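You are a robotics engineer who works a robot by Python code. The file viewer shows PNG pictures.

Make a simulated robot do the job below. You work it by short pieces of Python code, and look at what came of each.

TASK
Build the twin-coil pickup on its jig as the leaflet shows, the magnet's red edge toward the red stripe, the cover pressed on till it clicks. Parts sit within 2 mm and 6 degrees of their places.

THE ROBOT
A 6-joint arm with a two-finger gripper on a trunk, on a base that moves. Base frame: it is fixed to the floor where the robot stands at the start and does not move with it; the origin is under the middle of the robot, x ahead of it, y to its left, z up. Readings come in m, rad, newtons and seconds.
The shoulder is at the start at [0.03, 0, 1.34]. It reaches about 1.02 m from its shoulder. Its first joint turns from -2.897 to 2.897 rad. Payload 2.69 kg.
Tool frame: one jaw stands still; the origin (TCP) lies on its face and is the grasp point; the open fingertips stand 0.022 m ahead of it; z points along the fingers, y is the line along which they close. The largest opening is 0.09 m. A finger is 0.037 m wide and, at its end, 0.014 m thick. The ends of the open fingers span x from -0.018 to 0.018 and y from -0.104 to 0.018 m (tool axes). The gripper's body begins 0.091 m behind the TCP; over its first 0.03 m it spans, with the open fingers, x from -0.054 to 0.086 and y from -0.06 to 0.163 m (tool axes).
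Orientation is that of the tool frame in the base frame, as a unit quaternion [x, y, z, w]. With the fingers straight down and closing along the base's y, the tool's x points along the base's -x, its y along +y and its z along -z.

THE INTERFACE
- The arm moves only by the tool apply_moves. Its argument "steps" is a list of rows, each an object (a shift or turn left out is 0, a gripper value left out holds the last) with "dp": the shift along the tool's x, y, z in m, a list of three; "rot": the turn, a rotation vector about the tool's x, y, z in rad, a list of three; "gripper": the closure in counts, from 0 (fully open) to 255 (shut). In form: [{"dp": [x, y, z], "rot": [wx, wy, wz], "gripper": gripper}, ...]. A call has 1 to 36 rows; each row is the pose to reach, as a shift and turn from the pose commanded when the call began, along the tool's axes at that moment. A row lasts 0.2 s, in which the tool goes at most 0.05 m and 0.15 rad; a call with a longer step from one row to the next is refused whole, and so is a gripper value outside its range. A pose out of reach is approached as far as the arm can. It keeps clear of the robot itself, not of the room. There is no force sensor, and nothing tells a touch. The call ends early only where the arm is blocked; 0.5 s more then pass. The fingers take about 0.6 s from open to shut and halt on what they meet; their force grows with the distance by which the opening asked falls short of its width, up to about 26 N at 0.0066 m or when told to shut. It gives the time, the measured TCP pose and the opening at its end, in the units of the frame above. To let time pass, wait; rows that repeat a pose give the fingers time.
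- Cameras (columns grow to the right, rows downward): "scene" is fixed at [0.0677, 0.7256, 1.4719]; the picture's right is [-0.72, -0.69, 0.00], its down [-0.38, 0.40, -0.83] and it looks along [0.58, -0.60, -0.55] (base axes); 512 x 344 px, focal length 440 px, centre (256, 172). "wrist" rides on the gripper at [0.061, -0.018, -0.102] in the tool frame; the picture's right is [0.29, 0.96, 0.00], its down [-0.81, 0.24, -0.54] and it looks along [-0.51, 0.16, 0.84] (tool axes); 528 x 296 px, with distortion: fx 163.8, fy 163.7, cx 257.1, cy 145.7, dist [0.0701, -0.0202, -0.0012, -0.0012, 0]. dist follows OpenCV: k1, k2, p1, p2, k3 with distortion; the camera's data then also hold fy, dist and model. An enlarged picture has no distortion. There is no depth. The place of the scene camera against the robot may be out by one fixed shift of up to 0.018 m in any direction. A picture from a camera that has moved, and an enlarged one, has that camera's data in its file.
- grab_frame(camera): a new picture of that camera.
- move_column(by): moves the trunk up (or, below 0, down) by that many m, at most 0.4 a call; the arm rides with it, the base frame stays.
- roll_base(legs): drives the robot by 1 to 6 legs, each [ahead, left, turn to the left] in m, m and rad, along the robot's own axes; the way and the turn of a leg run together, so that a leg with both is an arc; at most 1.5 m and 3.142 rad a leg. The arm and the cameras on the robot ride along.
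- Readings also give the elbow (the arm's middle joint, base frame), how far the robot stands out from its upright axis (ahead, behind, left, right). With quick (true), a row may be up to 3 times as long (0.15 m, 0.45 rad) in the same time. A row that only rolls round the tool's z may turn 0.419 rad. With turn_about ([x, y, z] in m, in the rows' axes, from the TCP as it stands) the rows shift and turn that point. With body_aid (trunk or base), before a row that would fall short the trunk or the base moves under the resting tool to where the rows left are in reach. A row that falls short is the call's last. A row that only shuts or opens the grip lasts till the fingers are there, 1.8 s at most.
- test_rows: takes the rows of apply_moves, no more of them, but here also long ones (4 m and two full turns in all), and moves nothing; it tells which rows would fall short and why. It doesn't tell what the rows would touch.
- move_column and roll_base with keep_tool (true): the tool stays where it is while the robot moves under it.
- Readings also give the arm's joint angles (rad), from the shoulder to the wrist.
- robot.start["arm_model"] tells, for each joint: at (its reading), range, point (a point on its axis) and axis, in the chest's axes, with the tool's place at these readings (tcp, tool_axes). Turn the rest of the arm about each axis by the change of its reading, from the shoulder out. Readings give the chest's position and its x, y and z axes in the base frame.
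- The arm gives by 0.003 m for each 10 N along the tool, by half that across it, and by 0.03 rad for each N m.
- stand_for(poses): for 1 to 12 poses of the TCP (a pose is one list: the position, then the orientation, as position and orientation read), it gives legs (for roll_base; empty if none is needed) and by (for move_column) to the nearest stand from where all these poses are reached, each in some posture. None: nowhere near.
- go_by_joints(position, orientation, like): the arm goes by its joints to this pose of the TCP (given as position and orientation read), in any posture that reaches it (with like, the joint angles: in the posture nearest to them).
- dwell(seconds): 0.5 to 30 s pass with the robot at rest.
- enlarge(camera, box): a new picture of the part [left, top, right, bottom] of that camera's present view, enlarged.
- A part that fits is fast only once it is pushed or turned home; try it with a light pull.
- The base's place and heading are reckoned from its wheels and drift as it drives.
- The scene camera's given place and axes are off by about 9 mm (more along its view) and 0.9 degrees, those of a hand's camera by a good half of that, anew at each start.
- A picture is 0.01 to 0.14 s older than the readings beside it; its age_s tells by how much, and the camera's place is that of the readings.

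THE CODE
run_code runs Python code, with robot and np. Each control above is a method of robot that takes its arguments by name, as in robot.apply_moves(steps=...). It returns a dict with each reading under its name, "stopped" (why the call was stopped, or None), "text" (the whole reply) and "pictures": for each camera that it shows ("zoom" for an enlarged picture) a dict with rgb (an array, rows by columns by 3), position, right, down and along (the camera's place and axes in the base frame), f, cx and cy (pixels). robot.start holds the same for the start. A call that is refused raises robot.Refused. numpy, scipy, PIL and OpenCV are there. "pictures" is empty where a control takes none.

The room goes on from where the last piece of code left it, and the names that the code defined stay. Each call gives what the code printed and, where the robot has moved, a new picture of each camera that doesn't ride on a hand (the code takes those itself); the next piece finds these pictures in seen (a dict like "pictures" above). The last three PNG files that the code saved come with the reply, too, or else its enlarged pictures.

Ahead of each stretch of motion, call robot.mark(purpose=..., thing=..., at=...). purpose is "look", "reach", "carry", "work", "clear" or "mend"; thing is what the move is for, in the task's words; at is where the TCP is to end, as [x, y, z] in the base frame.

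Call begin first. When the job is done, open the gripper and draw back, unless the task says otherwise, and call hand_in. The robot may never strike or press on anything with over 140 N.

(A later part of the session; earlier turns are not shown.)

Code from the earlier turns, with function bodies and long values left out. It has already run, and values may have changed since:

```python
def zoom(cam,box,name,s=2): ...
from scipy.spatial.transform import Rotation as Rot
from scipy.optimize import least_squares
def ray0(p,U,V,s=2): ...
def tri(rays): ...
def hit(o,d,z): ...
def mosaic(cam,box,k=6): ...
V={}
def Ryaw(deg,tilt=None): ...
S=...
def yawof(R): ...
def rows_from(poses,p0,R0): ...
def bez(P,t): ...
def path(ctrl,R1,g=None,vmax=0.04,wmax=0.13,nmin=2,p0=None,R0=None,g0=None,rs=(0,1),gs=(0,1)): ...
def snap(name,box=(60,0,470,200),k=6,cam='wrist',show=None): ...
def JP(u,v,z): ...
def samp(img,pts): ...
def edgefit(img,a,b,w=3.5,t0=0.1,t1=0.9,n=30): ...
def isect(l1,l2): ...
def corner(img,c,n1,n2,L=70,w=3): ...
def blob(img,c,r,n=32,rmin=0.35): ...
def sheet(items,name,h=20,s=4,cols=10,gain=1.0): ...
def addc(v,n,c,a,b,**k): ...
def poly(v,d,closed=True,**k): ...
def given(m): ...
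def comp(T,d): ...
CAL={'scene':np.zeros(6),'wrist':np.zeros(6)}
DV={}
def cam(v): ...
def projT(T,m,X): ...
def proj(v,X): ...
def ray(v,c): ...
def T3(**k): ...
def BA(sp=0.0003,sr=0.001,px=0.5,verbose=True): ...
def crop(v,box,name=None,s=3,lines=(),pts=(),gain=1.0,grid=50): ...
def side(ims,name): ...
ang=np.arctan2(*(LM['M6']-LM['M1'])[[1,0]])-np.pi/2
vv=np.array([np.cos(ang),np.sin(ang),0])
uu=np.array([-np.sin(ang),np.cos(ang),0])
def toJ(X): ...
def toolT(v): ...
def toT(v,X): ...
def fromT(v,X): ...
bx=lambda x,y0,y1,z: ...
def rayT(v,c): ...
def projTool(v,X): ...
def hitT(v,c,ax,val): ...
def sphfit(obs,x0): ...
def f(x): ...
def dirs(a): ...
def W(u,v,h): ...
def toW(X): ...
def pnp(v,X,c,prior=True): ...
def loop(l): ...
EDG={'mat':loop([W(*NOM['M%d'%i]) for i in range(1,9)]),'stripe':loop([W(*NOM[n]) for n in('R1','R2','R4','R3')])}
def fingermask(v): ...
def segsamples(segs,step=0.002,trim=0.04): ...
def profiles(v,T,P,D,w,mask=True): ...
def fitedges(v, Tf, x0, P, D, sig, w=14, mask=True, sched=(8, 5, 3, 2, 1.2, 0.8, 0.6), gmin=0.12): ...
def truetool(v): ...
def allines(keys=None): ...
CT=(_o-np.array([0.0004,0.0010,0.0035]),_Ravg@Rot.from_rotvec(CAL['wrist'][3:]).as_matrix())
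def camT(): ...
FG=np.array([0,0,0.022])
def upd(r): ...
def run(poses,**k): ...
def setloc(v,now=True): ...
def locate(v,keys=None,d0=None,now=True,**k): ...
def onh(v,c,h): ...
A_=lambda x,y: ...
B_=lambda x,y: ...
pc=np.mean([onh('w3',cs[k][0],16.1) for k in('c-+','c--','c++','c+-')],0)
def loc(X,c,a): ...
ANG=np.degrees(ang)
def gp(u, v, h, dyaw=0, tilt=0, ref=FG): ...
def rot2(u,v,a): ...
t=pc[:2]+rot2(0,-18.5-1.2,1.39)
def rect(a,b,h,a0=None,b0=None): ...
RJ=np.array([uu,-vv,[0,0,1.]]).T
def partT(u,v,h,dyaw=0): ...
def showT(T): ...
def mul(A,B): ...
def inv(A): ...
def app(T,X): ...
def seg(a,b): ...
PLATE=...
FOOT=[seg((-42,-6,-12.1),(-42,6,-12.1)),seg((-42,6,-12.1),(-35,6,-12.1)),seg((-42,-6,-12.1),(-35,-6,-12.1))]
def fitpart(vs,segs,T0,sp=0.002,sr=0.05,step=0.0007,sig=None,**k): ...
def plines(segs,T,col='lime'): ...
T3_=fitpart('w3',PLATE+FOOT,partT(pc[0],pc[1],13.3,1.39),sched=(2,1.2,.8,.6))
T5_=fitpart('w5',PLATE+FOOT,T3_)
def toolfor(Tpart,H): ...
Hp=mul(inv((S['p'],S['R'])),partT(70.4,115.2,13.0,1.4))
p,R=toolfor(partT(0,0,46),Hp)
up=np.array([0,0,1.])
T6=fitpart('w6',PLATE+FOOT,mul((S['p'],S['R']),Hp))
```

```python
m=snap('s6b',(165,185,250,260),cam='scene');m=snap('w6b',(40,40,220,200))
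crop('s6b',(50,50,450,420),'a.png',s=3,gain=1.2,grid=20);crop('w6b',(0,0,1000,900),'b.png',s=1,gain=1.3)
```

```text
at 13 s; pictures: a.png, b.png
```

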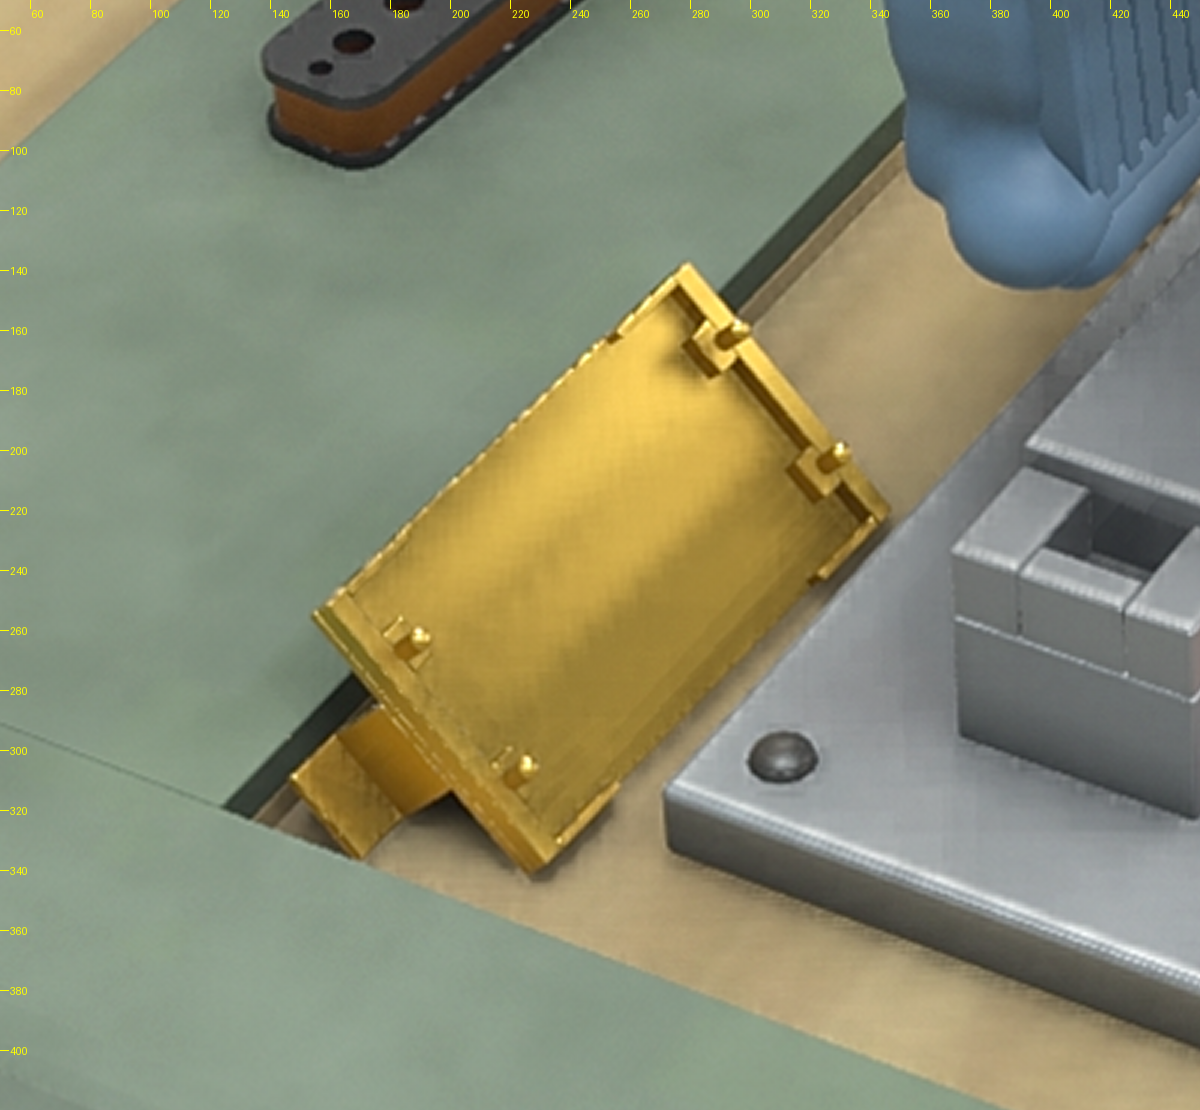

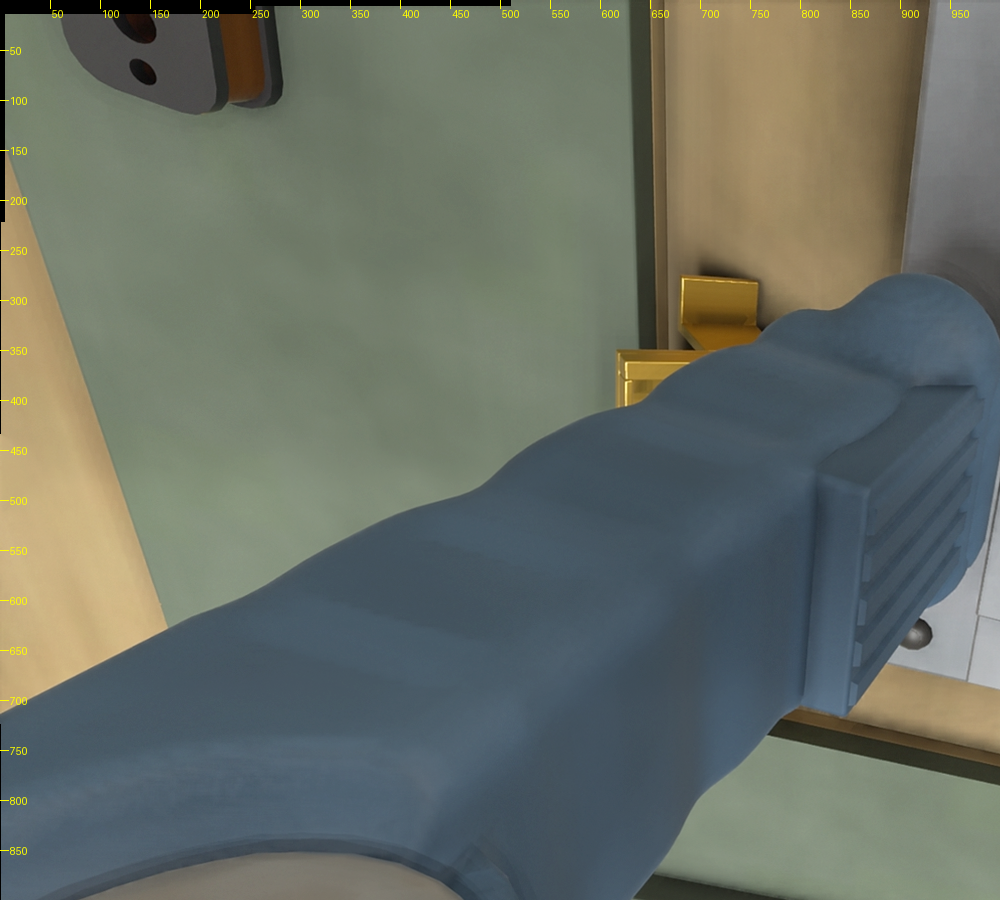

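```python
for v,c in[('w2',(1254,720)),('w2',(937,711)),('w3',(1146,726)),('w3',(1507,836)),('s0',(752,583)),('s0',(1151,419))]: print(v,onh(v,c,-0.3))
def wrect(u0,u1,v0,v1,h): return loop([W(u0,v0,h),W(u1,v0,h),W(u1,v1,h),W(u0,v1,h)])
def score(v,T,P,D):
    ok,q,n,o,g=profiles(v,T,P,D,3);return np.minimum(g[:,10:15].max(1),0.5).sum()
def locate(v,keys=None,now=True,starts=7,**k):
    m=V[v];T0=comp(given(m),CAL['wrist']);segs=sum([EDG[a] for a in (keys or EDG)],[]);P,D=segsamples(segs,0.0015)
    Ta=mul((m.get('p_aim',m['p']),m.get('R_aim',m['R'])),CT);da=np.r_[T0[1].T@(Ta[0]-T0[0]),Rot.from_matrix(T0[1].T@Ta[1]).as_rotvec()]
    rng=np.random.default_rng(0);best=None
    for i in range(starts):
        d0=[np.zeros(6),da,da/2][i] if i<3 else da/2+np.r_[rng.normal(0,0.0007,3),0,0,0]
        x,info=fitedges(v,lambda d:comp(T0,d),d0,P,D,np.r_[[0.002]*3,[0.003]*3],sched=(5,3,2,1.2,0.8,0.6) if i<3 else (3,2,1.2,.8,.6),**k);sc_=score(v,comp(T0,x),P,D)
        if best is None or sc_>best[0]: best=(sc_,x,info)
    DV[v]=best[1];print('  ',best[2],'dev',np.round(best[1]*1e3,1));setloc(v,now)
locate('w6',starts=12);DV['w6b']=DV['w6']
for c in[(575,26),(1135,233)]: print(onh('w6',c,-0.3))
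for c,h in[((669,427),30),((893,496),30),((596,838),30),((776,880),30),((702,286),27),((932,364),27),((762,353),27),((859,383),27),((645,895),27),((713,911),27)]: print(onh('w6',c,h))
pts=[((-34.5,-18.5,3),(277.5,138)),((-34.5,18.5,3),(346.3,219.5)),((34.5,18.5,3),(232.7,337)),((34.5,-18.5,3),(157.5,252.5)),((30.75,-9.2,7.4),(190.5,261.5)),((30.75,9.2,7.4),(226,303.5)),((-30.75,-9.2,7.4),(297.3,159)),((-30.75,9.2,7.4),(330.5,200)),((42,-6,-12.1),(147.7,308.3)),((42,6,-12.1),(170.5,335))]
wp=[((-42,-6,-12.1),(683,278)),((-42,6,-12.1),(758,283)),((-34.5,-18.5,3),(618,353))]
T0=partT(48,62,3);T0=(T0[0],T0[1]@Rot.from_rotvec([-0.75,0,0]).as_matrix())
s=least_squares(lambda d:np.r_[(proj('s6b',app(comp(T0,d),np.array([a for a,b in pts])*1e-3))-[b for a,b in pts]).ravel(),0.5*(proj('w6b',app(comp(T0,d),np.array([a for a,b in wp])*1e-3))-[b for a,b in wp]).ravel()],np.zeros(6),x_scale=1e-3)
TP=comp(T0,s.x);print(showT(TP),np.round(s.fun,1))
for a in[(34.5,18.5,-1.2),(-34.5,18.5,-1.2),(34.5,-18.5,-1.2),(-34.5,-18.5,-1.2),(42,6,-13.3),(-42,6,-13.3),(42,-6,-13.3)]: print(a,toW(app(TP,np.array(a)*1e-3)))
crop('w6',(300,0,1500,1100),'a.png',s=1.1,grid=50,gain=1.2,lines=allines()+plines(PLATE+FOOT,TP))
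```

```text
w2 [ 68.4912 -38.9471  -0.3   ]
w2 [68.9949 39.4105 -0.3   ]
w3 [69.2381 38.7045 -0.3   ]
w3 [ 68.6694 -39.2593  -0.3   ]
s0 [69.4758 39.0114 -0.3   ]
s0 [-68.7575 -39.7725  -0.3   ]
   {'n': 240, 'inl': 232, 'med': 0.09, 'sd': array([0.13, 0.11, 0.04, 0.53, 0.63, 0.41])} dev [-0.1  0.6  0.6 -0.6 -0.5 -0.6]
w6 tip [ -0.7  -17.62  34.47] yaw 196.51 true-aim uvh [-0.84  0.25 -1.39] deg [-0.25 -0.13  0.24]
[-69.5506  39.3825  -0.3   ]
[-69.435  -39.1206  -0.3   ]
[-31.9066  15.0091  30.    ]
[-31.9608 -14.4754  30.    ]
[31.5862 14.8115 30.    ]
[ 31.2676 -14.4919  30.    ]
[-48.0069  14.5337  27.    ]
[-47.8809 -14.6082  27.    ]
[-43.0246   5.9528  27.    ]
[-43.2084  -6.5166  27.    ]
[42.6192  5.6202 27.    ]
[42.6169 -6.0439 27.    ]
uvh [44.87 62.78  3.81] roll(+v side down) -41.79 pitch(+u end down) -0.04 yaw -1.92 [-0.1 -0.   0.8 -0.3 -0.5 -0.7  0.5 -1.8 -0.3 -0.6  1.   0.  -1.7  0.4 -0.  -0.  -1.   0.7  0.2  1.6 -0.9 -1.4  0.4 -0.7  1.6  1.7]
(34.5, 18.5, -1.2) [79.9063 50.8391 -8.9836]
(-34.5, 18.5, -1.2) [10.9432 48.7479 -9.8302]
(34.5, -18.5, -1.2) [78.7677 78.4077 15.6674]
(-34.5, -18.5, -1.2) [ 9.8046 76.3166 14.8208]
(42, 6, -13.3) [86.884  68.4419 -9.5857]
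(-42, 6, -13.3) [  2.9289  65.8962 -10.6164]
(42, -6, -13.3) [86.5147 77.3831 -1.5908]
at 13 s; pictures: a.png
```

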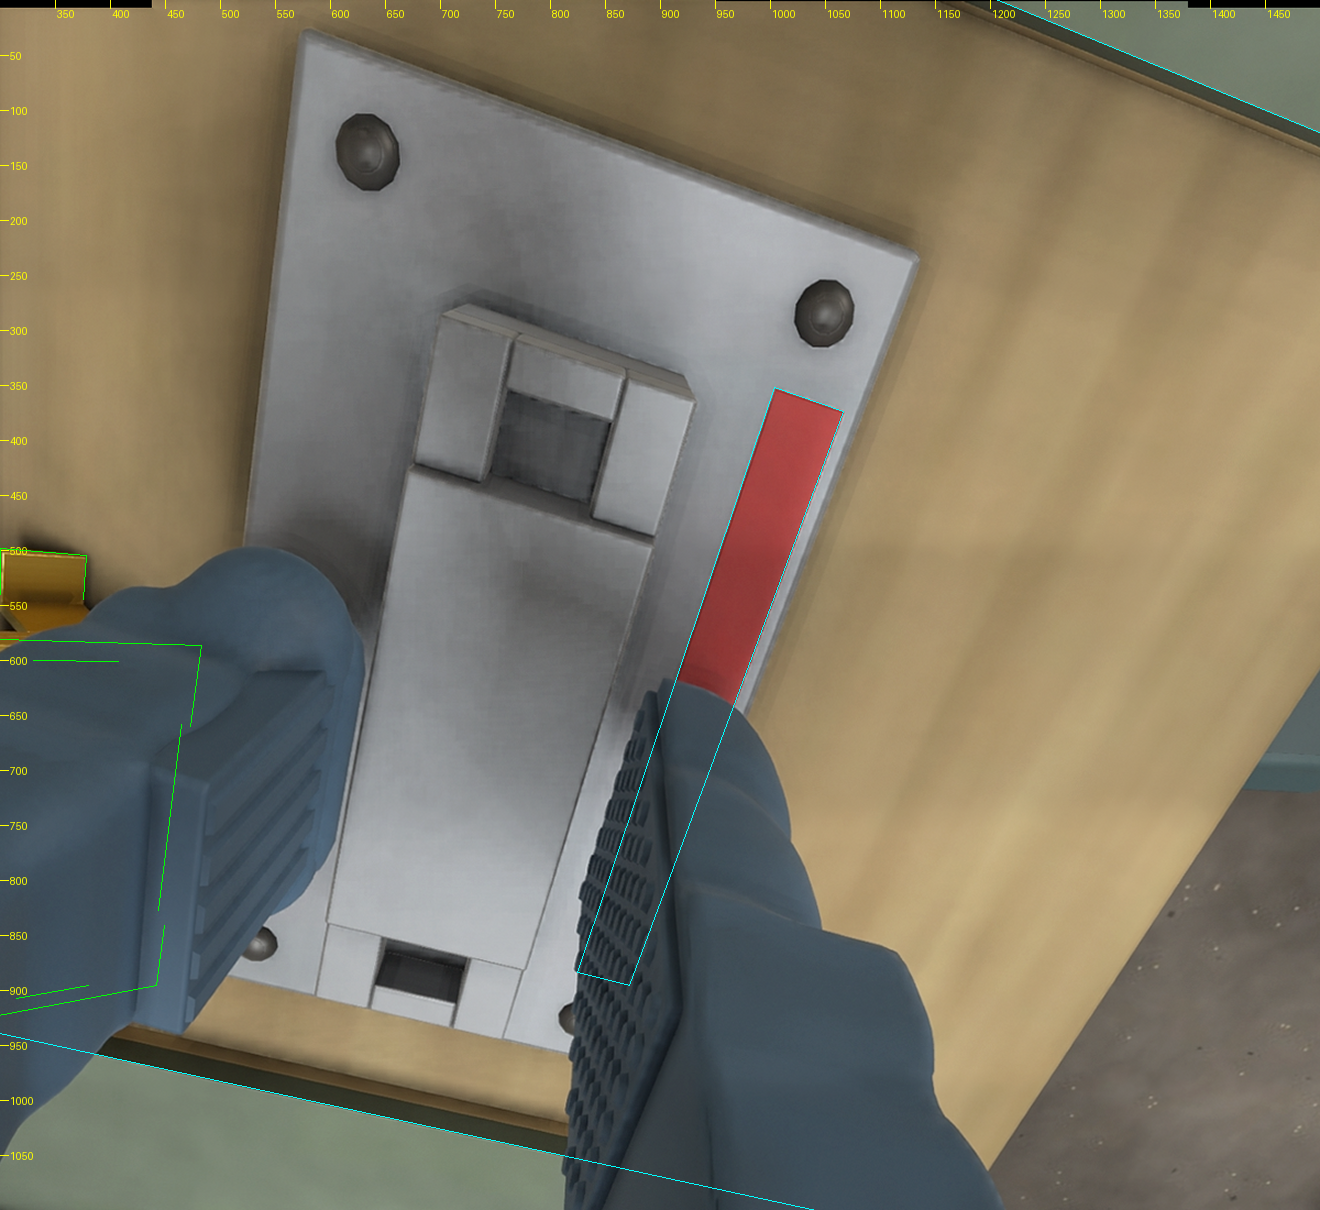

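```python
side([crop('w1',(170,430,390,930),s=1.8,grid=20,gain=2.2),crop('w4',(320,440,540,940),s=1.8,grid=20,gain=2.2),crop('w5',(400,470,620,970),s=1.8,grid=20,gain=2.2),crop('w6',(420,480,640,980),s=1.8,grid=20,gain=2.2)],'a.png')
side([crop('s6',(130,40,270,220),s=5,grid=20,gain=1.3),crop('s3',(85,200,225,380),s=5,grid=20,gain=1.3)],'b.png')
print([ (v,V[v]['w'],V[v]['cx'],V[v]['cy']) for v in('w1','w4','w5','w6')])
```

```text
[('w1', 0.0508, np.float64(751.0), np.float64(842.0)), ('w4', 0.0455, np.float64(863.0), np.float64(841.0)), ('w5', 0.036, np.float64(863.0), np.float64(841.0)), ('w6', 0.0317, np.float64(863.0), np.float64(841.0))]
at 13 s; pictures: a.png, b.png
```

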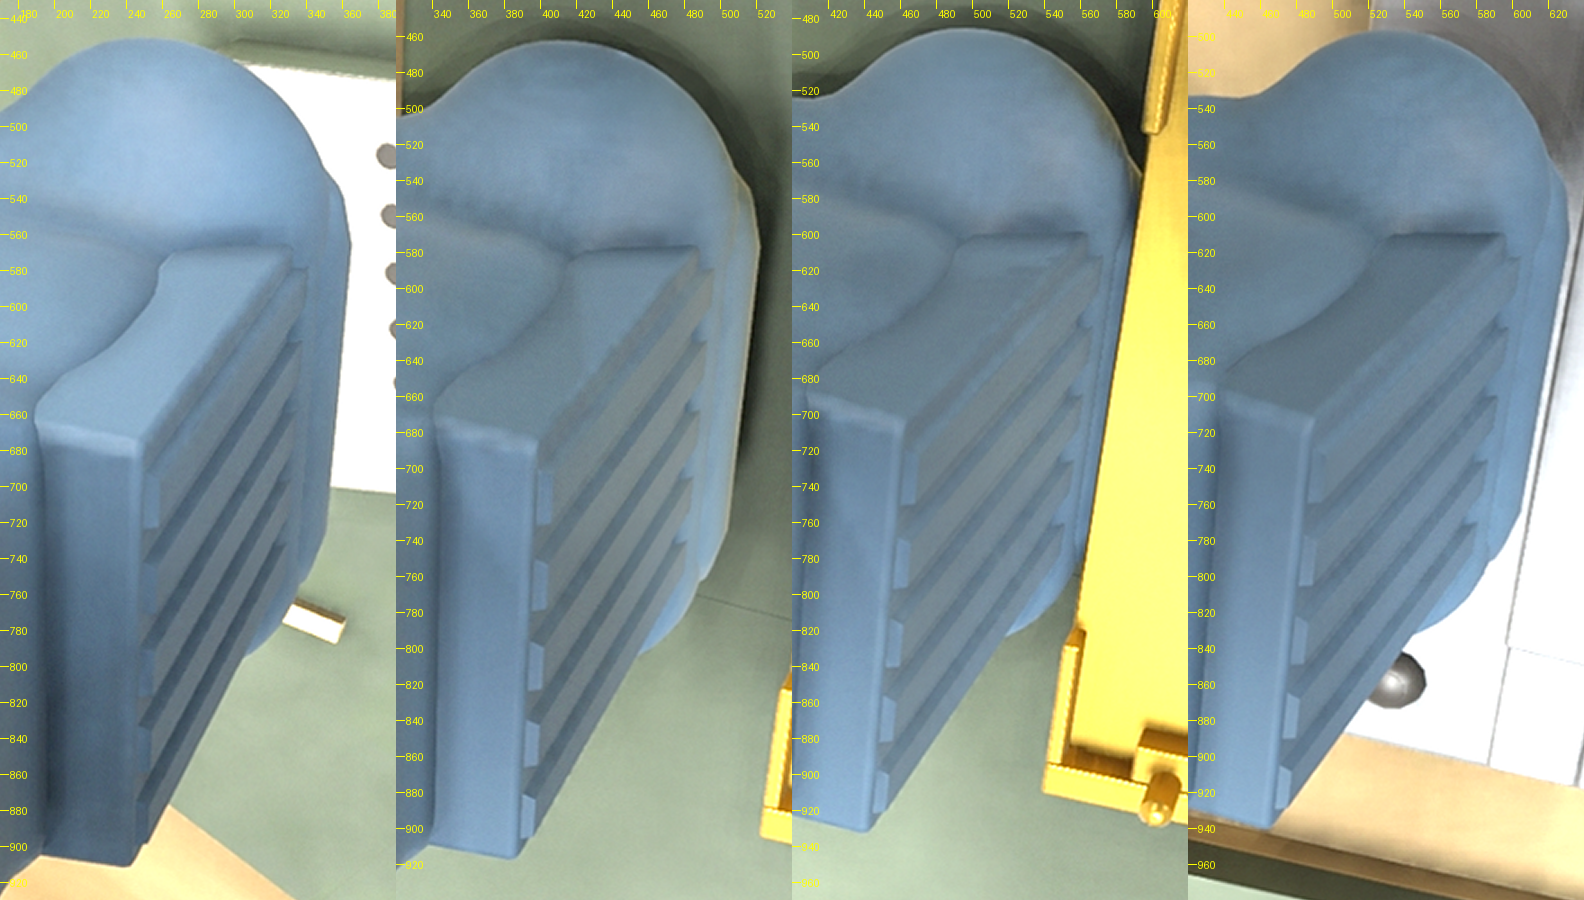

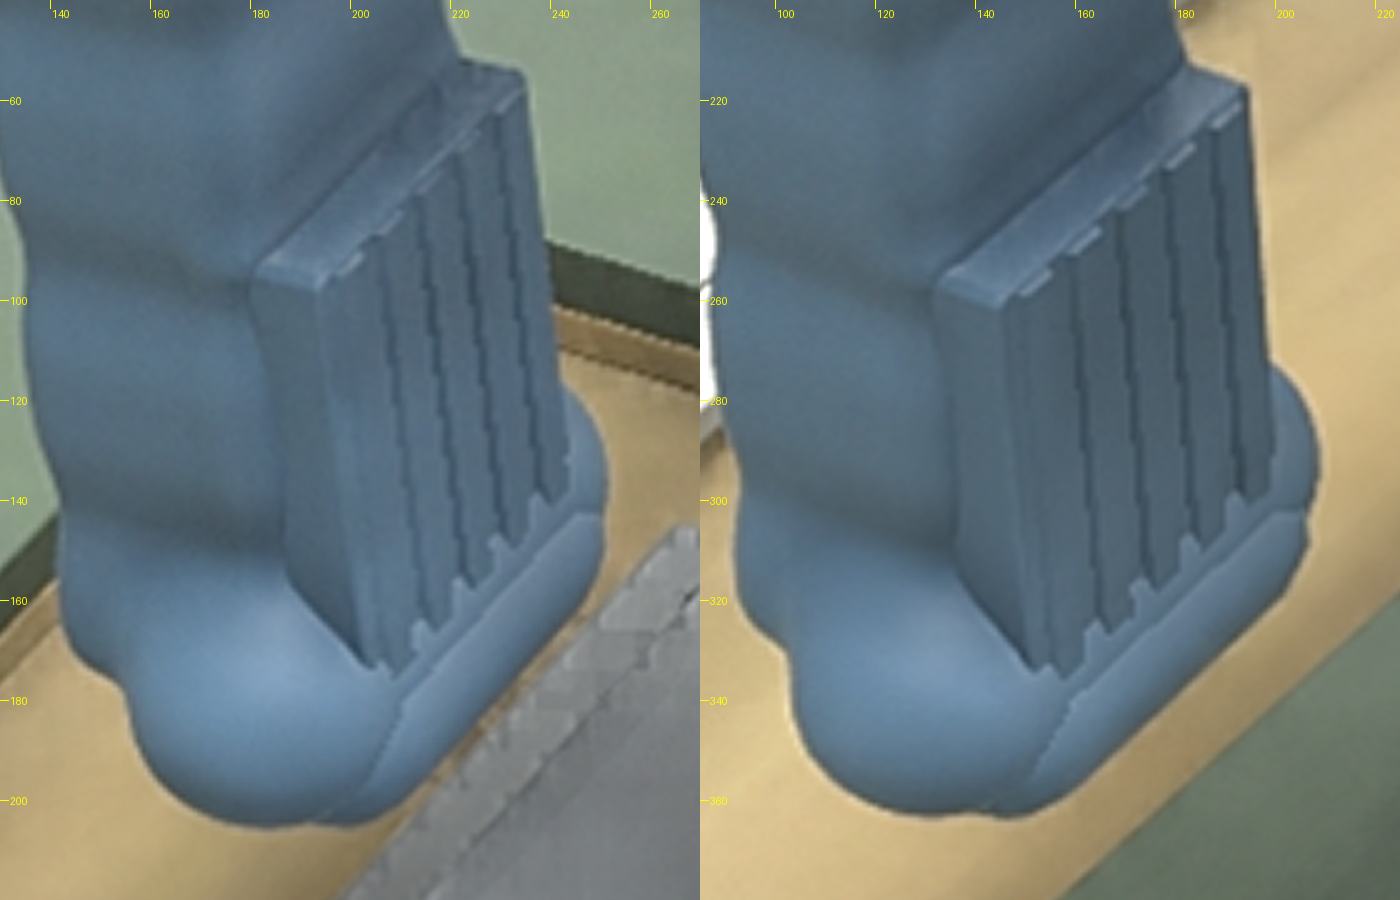

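```python
for a,b in[('s1','w1'),('s2','w2'),('s3','w3'),('s4','w4'),('s6','w6'),('s6b','w6'),('w6b','w6')]: V[a]['p'],V[a]['R']=V[b]['p'],V[b]['R']
def rT(v,c):
    if V[v]['cam']=='wrist': return rayT(v,c)
    o,d=ray(v,c);return toT(v,o),d@V[v]['R']
cw={'w1':(170,430,0),'w4':(320,440,396),'w5':(400,470,792),'w6':(420,480,1188)}
def cc(v,x,y): l,t,o=cw[v];return (l+(x-o)/1.8,t+y/1.8)
c6=lambda x,y:(130+x/5,40+y/5);c3=lambda x,y:(85+(x-700)/5,200+y/5)
feat={'bp':[('w1',cc('w1',137,440)),('w4',cc('w4',537,441)),('w5',cc('w5',904,422)),('w6',cc('w6',1313,417)),('s6',c6(523,73)),('s3',c3(1246,90)),('wz',(573/2,316/2))],
'bm':[('w1',cc('w1',131,866)),('w4',cc('w4',518,858)),('w5',cc('w5',868,832)),('w6',cc('w6',1271,828)),('s6',c6(318,288)),('s3',c3(1003,305)),('wz',(612/2,549/2))],
'r4':[('w1',cc('w1',301,343)),('w4',cc('w4',705,340)),('w5',cc('w5',1091,326)),('w6',cc('w6',1507,327))],
'r1':[('w1',cc('w1',286,542)),('w4',cc('w4',686,541)),('w5',cc('w5',1064,522)),('w6',cc('w6',1477,522))],
'r5':[('w1',cc('w1',307,268)),('w4',cc('w4',713,269)),('w5',cc('w5',1102,256)),('w6',cc('w6',1519,258))],
'fp':[('w1',cc('w1',286,250)),('w4',cc('w4',696,247)),('w5',cc('w5',1086,234)),('w6',cc('w6',1502,234)),('wz',(584/2,190/2))]}
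sil=[('w1',cc('w1',*c)) for c in[(340,190),(351,245),(338,400),(326,530),(310,572)]]+[('w4',cc('w4',*c)) for c in[(749,188),(760,247),(744,400),(728,527),(708,573)]]+[('w6',cc('w6',*c)) for c in[(1563,180),(1568,232),(1543,385),(1521,510),(1498,555)]]+\
 [('s6',c6(*c)) for c in[(605,545),(590,592),(500,700),(420,792),(385,818),(350,826)]]+[('s3',c3(*c)) for c in[(1308,540),(1288,592),(1190,675),(1090,762),(1050,800),(1010,818)]]
ws=[0.0901,0.0508,0.0455,0.036,0.0317];fn=list(feat)
def mv(X,th,pv):
    d=np.array(X,float)-[0,pv[0],pv[1]];c,s=np.cos(th),np.sin(th);return np.array([d[0],pv[0]+d[1]*c+d[2]*s,pv[1]-d[1]*s+d[2]*c])
def unpack(x): return x[:2],dict(zip(ws,[x[2],x[3],0,x[4],x[5]])),x[6:11],x[11:].reshape(-1,3)
def segdist(o,d,a,b):
    t=np.linspace(0,1,200)[:,None];return np.linalg.norm(np.cross(a+t*(b-a)-o,d),axis=1).min()
def f(x):
    pv,th,cp,X=unpack(x);r=[]
    for n,P in zip(fn,X):
        for v,c in feat[n]:
            o,d=rT(v,c);r+=list(np.cross(mv(P,th[V[v]['w']],pv)-o,d)*(0.3 if v=='wz' else 1))
    for v,c in sil:
        o,d=rT(v,c);t=th[V[v]['w']];r.append(segdist(o,d,mv([cp[0],cp[2],cp[3]],t,pv),mv([cp[1],cp[2],cp[3]],t,pv))-cp[4])
    r+=[(X[2,1]-X[3,1])*1,(X[2,1]-X[4,1])*1,(X[3,0]+X[4,0]-X[0,0]-X[1,0]+0.001*0)*0.01,(X[5,0]-X[0,0])]
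    return np.array(r)*1e3
x0=np.r_[-.044,-.078,-.5,-.055,.1,.15,.012,-.012,-.051,.015,.007,[.014,-.045,-.023,-.014,-.045,-.023,.007,-.046,.009,-.008,-.046,.009,.012,-.046,.009,.014,-.047,.007]]
s=least_squares(f,x0,x_scale=1e-3);pv,th,cp,X=unpack(s.x);sd=np.sqrt(np.diag(np.linalg.inv(s.jac.T@s.jac)))*0.15
print('pivot',pv*1e3,'angles',{k:round(np.degrees(a),2) for k,a in th.items()},'capsule x,x,y,z,r',cp*1e3,'sd',np.round(sd[:11]*1e3,1));print(X*1e3);print(np.round(s.fun[-len(sil)-4:],2),np.sqrt((s.fun**2).mean()))
for w in ws: print(w,mv([0,cp[2],cp[3]],th[w],pv)*1e3,(mv([0,cp[2],cp[3]],th[w],pv)[1]+cp[4])*1e3)
```

```text
pivot [-45.6844 -79.0315] angles {0.0901: np.float64(-28.88), 0.0508: np.float64(-3.3), 0.0455: np.float64(0.0), 0.036: np.float64(6.01), 0.0317: np.float64(8.61)} capsule x,x,y,z,r [ 10.7534 -10.2248 -54.0176  12.21     8.9943] sd [ 0.5  1.3 10.   1.2  2.   2.4  0.4  0.9  1.5  0.8  1.7]
[[ 13.4858 -45.6234 -23.3416]
 [-13.4786 -45.458  -23.5431]
 [  7.8498 -45.7141   5.2334]
 [ -7.3773 -45.7176   5.489 ]
 [ 12.7832 -45.7115   5.3855]
 [ 13.4956 -47.2258   6.2509]]
[ 0.06  0.04  0.05  0.03 -0.05  0.11  0.1   0.17  0.08 -0.02 -0.08 -0.17 -0.06 -0.03 -0.03 -0.1   0.01  0.17  0.3   0.27 -0.07 -0.08  0.28 -0.26
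 -0.58 -0.21  0.08  0.   -0.    0.05  0.01] 0.09822494725467427
0.0901 [  0.     -97.0493  -3.1625] -88.05500460280543
0.0508 [  0.     -59.2485  11.5802] -50.254271969090546
0.0455 [  0.     -54.0176  12.21  ] -45.02334670046126
0.036 [  0.    -44.419  12.581] -35.42471311405259
0.0317 [  0.     -40.2691  12.4296] -31.274895756781827
at 13 s; pictures: none, as the robot has not moved
```

```python
for h in(-7,-8,-9,-10): print(h,onh('s0',(861,1191),h),onh('s0',(63,821),h),onh('s0',(964,682),h))
AM=robot.start['arm_model'];AX=np.array(AM['axis']);PT=np.array(AM['point']);AT=np.array(AM['at'])
def fk(q):
    p=np.array(AM['tcp']);R=np.array(AM['tool_axes']).T
    for i in range(6,-1,-1):
        if i==2: continue
        Q=Rot.from_rotvec(AX[i]/np.linalg.norm(AX[i])*(q[i]-AT[i])).as_matrix();p=PT[i]+Q@(p-PT[i]);R=Q@R
    Rc=np.array(S['r']['chest axes']).T
    return np.array(S['r']['chest position'])+Rc@p,Rc@R
def ik(p,R,q0):
    def f(q):
        a,B=fk(q);return np.r_[a-p,0.3*Rot.from_matrix(B@R.T).as_rotvec(),2e-4*(q-q0)]
    s=least_squares(f,np.array(q0,float),method='lm');return s.x,np.linalg.norm(s.fun[:6])
def checkq(poses,q=None,show=True):
    q=np.array(S['r']['joint angles']) if q is None else q
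    for p,R,g in poses:
        q2,e=ik(p,R,q)
        if show: print(np.round(toW(p+R@FG),0),np.round(q2,2),'step %.2f'%abs(q2-q).max(),'MISS' if e>1e-3 else '')
        q=q2
    return q
print(fk(S['r']['joint angles'])[0],S['mp'])
YF=0.0005;ZT=0.02485;RC=0.009
def capc(w):
    y=-(w-YF)-RC;return np.array([0,y,-0.07903+np.sqrt(0.09162**2-(y+0.04568)**2)])
def cnt(w): return 255*(1-(w+0.0004)/0.09)
print([(w,np.round(capc(w*1e-3)[2]*1e3,1)) for w in(3,5,12,17.5,37,60,69,80)])
EDG['jigbase']=wrect(-69.4,69.4,-39.3,39.3,-0.3)
EDG['ped']=[(W(s*47.9,-14.6,27),W(s*47.9,14.6,27)) for s in(1,-1)]
```

```text
-7 [ 246.3334 -105.9587   -7.    ] [246.8547 168.1802  -7.    ] [ 71.4079 -40.7812  -7.    ]
-8 [ 245.7273 -105.5662   -8.    ] [246.2494 169.0369  -8.    ] [ 70.5056 -40.2783  -8.    ]
-9 [ 245.1211 -105.1737   -9.    ] [245.6442 169.8937  -9.    ] [ 69.6032 -39.7754  -9.    ]
-10 [ 244.515  -104.7812  -10.    ] [245.039  170.7504 -10.    ] [ 68.7009 -39.2725 -10.    ]
[0.5394 0.2345 0.9436] [0.5422 0.2336 0.9416]
[(3, np.float64(6.0)), (5, np.float64(6.8)), (12, np.float64(9.1)), (17.5, np.float64(10.5)), (37, np.float64(12.6)), (60, np.float64(9.7)), (69, np.float64(6.9)), (80, np.float64(2.0))]
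at 13 s; pictures: none, as the robot has not moved
```

```python
PB=np.array([(34.5,18.5,-1.2),(-34.5,18.5,-1.2),(42,6,-13.1),(-42,6,-13.1)])*1e-3
s=least_squares(lambda d:np.r_[(proj('s6b',app(comp(TP,d),np.array([a for a,b in pts])*1e-3))-[b for a,b in pts]).ravel(),0.4*(proj('w6b',app(comp(TP,d),np.array([a for a,b in wp])*1e-3))-[b for a,b in wp]).ravel(),(toW(app(comp(TP,d),PB))[:,2]+9)*6],np.zeros(6),x_scale=1e-3)
TP=comp(TP,s.x);print(showT(TP),np.round(s.fun,1))
def endgrip(d=12.5,al=6.5,zc=-1.5,gap=1.0,w=0.069):
    # tool pose in the part frame: tool y = part +x, tool z = part -z, fixed jaw at the +x end
    R=np.array([[0,1,0],[1,0,0],[0,0,-1.]]).T@Rot.from_rotvec([-np.radians(al),0,0]).as_matrix()
    c=R@capc(w);pz=zc*1e-3-c[2]
    n=R[:,1];top=np.array([0.0345,0,0.003]);px=((top@n-YF+gap*1e-3)-n[2]*pz)/n[0]
    return np.array([px,-d*1e-3,pz]),R
G=endgrip();print('tip in part',app(G,[0,YF,ZT])*1e3,'capsule',app(G,capc(0.069))*1e3,app(G,capc(0.08))*1e3)
TG=mul(TP,G)
for n,X in[('tip lo',[0.0183,YF,ZT]),('tip lo out',[0.0183,0.014,ZT-0.003]),('tip hi',[-0.0183,YF,ZT]),('cap lo',capc(0.069)+[0.0105,0,0]),('cap lo open',capc(0.08)+[0.0105,0,0]),('cam',[0.086,0,-0.091]),('body',[0.086,-0.06,-0.091]),('hous',[0.054,0.163,-0.091])]: print(n,toW(app(TG,X)))
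def plan():
    pre=TG[0]+TP[1][:,2]*0.035
    p1=W(55,15,95)
    return path([S['p']+up*0.06,pre+TP[1][:,2]*0.04+up*0.02,pre],TG[1],g=cnt(0.079),wmax=0.125,rs=(0.08,0.97))
ps=plan();checkq(ps);print(robot.test_rows(steps=rows_from(ps,S['p'],S['R']))['text'])
```

```text
uvh [45.09 62.5   4.44] roll(+v side down) -42.59 pitch(+u end down) 0.61 yaw -1.89 [ 0.7 -1.6  1.1 -1.5 -0.8 -0.4  0.7 -1.9 -0.1 -0.4  1.   0.3 -1.  -0.8  0.4 -1.  -1.1  0.2 -0.1  1.2 -1.3  0.2 -0.1  0.4  1.3  3.6  0.6 -0.2 -1.1
 -2.1]
tip in part [ 37.0466 -12.5    -10.5178] capsule [-42.4855 -12.5     -1.5   ] [-53.9716 -12.5      2.1421]
tip lo [82.0455 66.5955 -7.1587]
tip lo out [95.2082 63.9869 -3.8138]
tip hi [81.0874 93.5226 17.6118]
cap lo [ 2.5479 63.5485  4.604 ]
cap lo open [-8.8537 60.6969  7.2628]
cam [ 72.6782 -61.4968  31.692 ]
body [ 12.9525 -58.9151  26.5756]
hous [234.0954 -44.9675  67.2488]
[ -1. -18.  37.] [-0.43  1.05  0.    1.67 -0.    0.42 -1.43] step 0.01 
[ -1. -18.  39.] [-0.43  1.05  0.    1.67 -0.    0.42 -1.43] step 0.01 
[ -0. -17.  42.] [-0.43  1.04  0.    1.67 -0.    0.43 -1.43] step 0.01 
[  0. -17.  46.] [-0.43  1.03  0.    1.68 -0.    0.43 -1.43] step 0.01 
[  2. -16.  50.] [-0.42  1.02  0.    1.7   0.05  0.41 -1.43] step 0.05 
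[  4. -15.  55.] [-0.42  1.    0.    1.72  0.11  0.38 -1.44] step 0.06 
[  8. -13.  60.] [-0.41  0.99  0.    1.74  0.19  0.34 -1.45] step 0.08 
[ 13. -11.  65.] [-0.41  0.97  0.    1.77  0.3   0.3  -1.48] step 0.11 
[19. -7. 69.] [-0.41  0.96  0.    1.79  0.45  0.25 -1.54] step 0.15 
[27. -3. 72.] [-0.41  0.95  0.    1.82  0.68  0.21 -1.66] step 0.23 
[35.  2. 73.] [-0.42  0.95  0.    1.84  1.04  0.17 -1.91] step 0.36 
[44.  7. 73.] [-0.43  0.95  0.    1.87  1.57  0.15 -2.32] step 0.52 
[52. 13. 72.] [-0.44  0.96  0.    1.89  2.1   0.17 -2.73] step 0.54 
[59. 18. 69.] [-0.46  0.97  0.    1.9   2.48  0.22 -2.99] step 0.38 
[65. 24. 66.] [-0.47  0.99  0.    1.91  2.71  0.29 -3.1 ] step 0.24 
[71. 29. 62.] [-0.49  1.01  0.    1.92  2.88  0.35 -3.15] step 0.16 
[75. 34. 58.] [-0.51  1.03  0.    1.92  2.99  0.41 -3.15] step 0.12 
[78. 39. 53.] [-0.53  1.05  0.    1.92  3.08  0.47 -3.14] step 0.09 
[79. 42. 49.] [-0.54  1.07  0.    1.91  3.15  0.51 -3.13] step 0.07 
[81. 46. 46.] [-0.55  1.09  0.    1.91  3.21  0.55 -3.1 ] step 0.06 
[81. 48. 42.] [-0.56  1.1   0.    1.9   3.25  0.58 -3.08] step 0.04 
[81. 50. 40.] [-0.57  1.12  0.    1.89  3.29  0.6  -3.07] step 0.04 
[81. 52. 37.] [-0.58  1.13  0.    1.89  3.32  0.62 -3.05] step 0.03 
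[82. 53. 35.] [-0.58  1.13  0.    1.88  3.32  0.63 -3.05] step 0.01 
[82. 54. 33.] [-0.58  1.14  0.    1.88  3.32  0.63 -3.05] step 0.01 
would fall short: row 16, 17, 18, 19, 20, 21, 22, 23, 24, 25 (row 16: joint 6 at its end (1 is at the shoulder); short by 0.008 m and 0.122 rad; another posture of the arm reaches the last pose; with body_aid the robot looks for a place from which the rows are in reach)
at 13 s; pictures: scene
```

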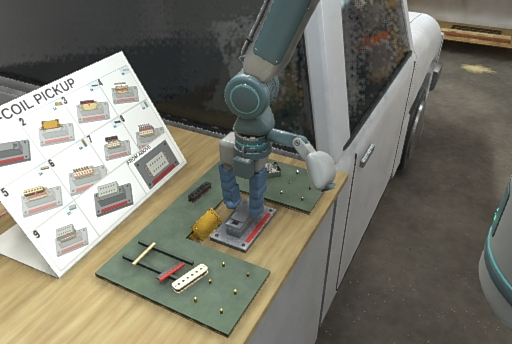

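```python
def jpath(ctrl,R1,qlike,g=None,vmax=0.04,wmax=0.125,rs=(0,1),gs=(0,1),start=None):
    p0,R0,q0,g0=(S['p'],S['R'],np.array(S['r']['joint angles']),S['g']) if start is None else start
    F0=fk(q0);dR=R0@F0[1].T;dp=p0-F0[0]
    q1,e=ik(np.array(ctrl[-1])-dp,dR.T@R1,np.array(qlike,float));assert e<1e-3,e
    P=[p0]+list(ctrl);ts=np.linspace(0,1,400);pts=np.array([bez(P,t) for t in ts]);L=np.r_[0,np.cumsum(np.linalg.norm(np.diff(pts,axis=0),axis=1))]+ts*1e-9
    ss=np.linspace(0,1,61);Ps=[];Rs=[];q=q0.copy()
    for s in ss:
        p=np.array([np.interp(s*L[-1],L,pts[:,k]) for k in range(3)]);f=np.clip((s-rs[0])/(rs[1]-rs[0]),0,1);q[4:]=q0[4:]+f*(q1[4:]-q0[4:])
        def F(x): qq=q.copy();qq[[0,1,3]]=x;return fk(qq)[0]+dp-p
        q[[0,1,3]]=least_squares(F,q[[0,1,3]],method='lm').x;Ps.append(p);Rs.append(dR@fk(q)[1])
    Rs[-1]=R1;Ps=np.array(Ps);Rr=Rot.from_matrix(Rs)
    from scipy.spatial.transform import Slerp
    sl=Slerp(ss,Rr);c=np.r_[0,np.cumsum(np.maximum(np.linalg.norm(np.diff(Ps,axis=0),axis=1)/vmax,(Rr[:-1].inv()*Rr[1:]).magnitude()/wmax))]
    n=int(np.ceil(c[-1]))+2;w=np.ones(n);w[0]=w[-1]=0.35;w[1]=w[-2]=0.75;out=[]
    for cc_ in np.cumsum(w)/w.sum()*c[-1]:
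        s=min(1,np.interp(cc_,c,ss));fg=np.clip((s-gs[0])/(gs[1]-gs[0]),0,1)
        out.append((np.array([np.interp(s,ss,Ps[:,k]) for k in range(3)]),sl(s).as_matrix(),None if g is None else g0+(g-g0)*fg))
    return out
G=endgrip(d=14,al=8.5,zc=-1.2,gap=1.5);TG=mul(TP,G);pre=TG[0]+TP[1][:,2]*0.032
for n,X in[('tip lo',[0.0183,YF,ZT]),('tip lo out',[0.0183,0.013,ZT-0.004]),('cap lo',capc(0.069)+[0.0105,0,0]),('cam',[0.086,-0.04,-0.091]),('body',[0.086,-0.06,-0.091])]: print(n,toW(app(TG,X)))
ps=jpath([S['p']+up*0.05,pre+TP[1][:,2]*0.03+up*0.015,pre],TG[1],[-0.58,1.14,0,1.88,0.18,-0.63,0.09],g=cnt(0.079),rs=(0.1,0.98),gs=(0.2,0.9))
checkq(ps);print(robot.test_rows(steps=rows_from(ps,S['p'],S['R']))['text'])
```

```text
tip lo [82.6017 65.6328 -3.8742]
tip lo out [94.4907 62.1043  0.4212]
cap lo [ 2.7784 64.458   5.8405]
cam [ 29.5536 -59.5625  30.1378]
body [  9.7213 -58.2307  27.923 ]
[  1. -16.  47.] [-0.43  1.03  0.    1.68 -0.    0.42 -1.43] step 0.02 
[  4. -14.  52.] [-0.43  1.01  0.    1.72  0.    0.36 -1.36] step 0.07 
[  9. -11.  58.] [-0.44  0.99  0.    1.75  0.01  0.3  -1.25] step 0.10 
[15. -7. 62.] [-0.45  0.97  0.    1.79  0.02  0.22 -1.15] step 0.10 
[22. -2. 64.] [-0.46  0.96  0.    1.81  0.04  0.15 -1.05] step 0.10 
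[29.  3. 65.] [-0.47  0.96  0.    1.84  0.06  0.08 -0.96] step 0.09 
[36.  8. 66.] [-0.48  0.96  0.    1.85  0.29  0.01 -1.08] step 0.23 
[43. 13. 65.] [-0.49  0.97  0.    1.87 -0.   -0.06 -0.67] step 0.41 
[50. 18. 64.] [-0.5   0.98  0.    1.88  0.03 -0.13 -0.59] step 0.08 
[57. 23. 62.] [-0.51  0.99  0.    1.89  0.04 -0.2  -0.49] step 0.10 
[63. 29. 59.] [-0.52  1.    0.    1.9   0.06 -0.28 -0.38] step 0.10 
[68. 34. 56.] [-0.53  1.02  0.    1.9   0.07 -0.35 -0.28] step 0.10 
[73. 39. 52.] [-0.54  1.05  0.    1.9   0.07 -0.42 -0.17] step 0.11 
[77. 44. 48.] [-0.55  1.07  0.    1.9   0.08 -0.49 -0.07] step 0.11 
[80. 49. 42.] [-0.56  1.1   0.    1.89  0.09 -0.56  0.04] step 0.10 
[82. 53. 38.] [-0.56  1.12  0.    1.89  0.1  -0.61  0.12] step 0.08 
[82. 56. 34.] [-0.56  1.14  0.    1.88  0.1  -0.63  0.15] step 0.03 
every row is in reach
at 13 s; pictures: scene
```

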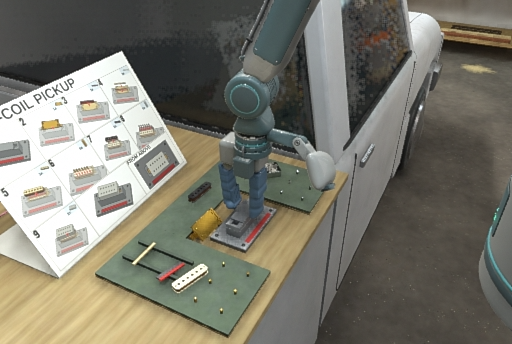

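```python
def minq6(ps):
    q=np.array(S['r']['joint angles']);m=9
    for p,R,g in ps: q,e=ik(p,R,q);m=min(m,abs(q[5]))
    return m
c=[jpath([S['p']+up*0.05,pre+TP[1][:,2]*0.03+up*0.015,pre],TG[1],[-0.58,1.14,0,1.88,0.18,-0.63,0.09],g=cnt(0.079),rs=(0.1,0.98),gs=(0.2,0.9),wmax=w) for w in(0.11,0.118,0.128,0.135)]
ps=max(c,key=minq6);print(minq6(ps),len(ps),robot.test_rows(steps=rows_from(ps,S['p'],S['R']))['text'])
robot.mark(purpose='mend',thing='base plate',at=[float(x) for x in TG[0]])
r=run(ps);print(r['joint angles'])
m=snap('w7',(40,0,440,215));locate('w7');m=snap('s7',(165,175,260,260),cam='scene')
crop('w7',(300,0,1900,1260),'a.png',s=0.9,grid=100,gain=1.2,lines=allines()+plines(PLATE+FOOT,TP));crop('s7',(0,0,570,510),'b.png',s=1.6,gain=1.3)
```

```text
0.02022686479547187 16 every row is in reach
t 16.2 rows 16 tip [81.95 55.56 34.09] yaw 110.31 read-aim mm [ 1.5 -0.3  4.1] deg [-0.01 -0.07  0.  ] w 0.0798 g 30 stopped None
[-0.562, 1.129, 0.0, 1.887, 0.105, -0.635, 0.143]
   {'n': 586, 'inl': 361, 'med': 0.2, 'sd': array([0.06, 0.08, 0.14, 0.35, 0.45, 0.19])} dev [ 2.1 -4.1 -1.7 -4.6 -3.8 -4.6]
w7 tip [83.84 55.99 32.05] yaw 110.02 true-aim uvh [ 1.89  0.43 -2.03] deg [-0.23 -0.02 -0.31]
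at 16 s; pictures: scene, a.png, b.png
```

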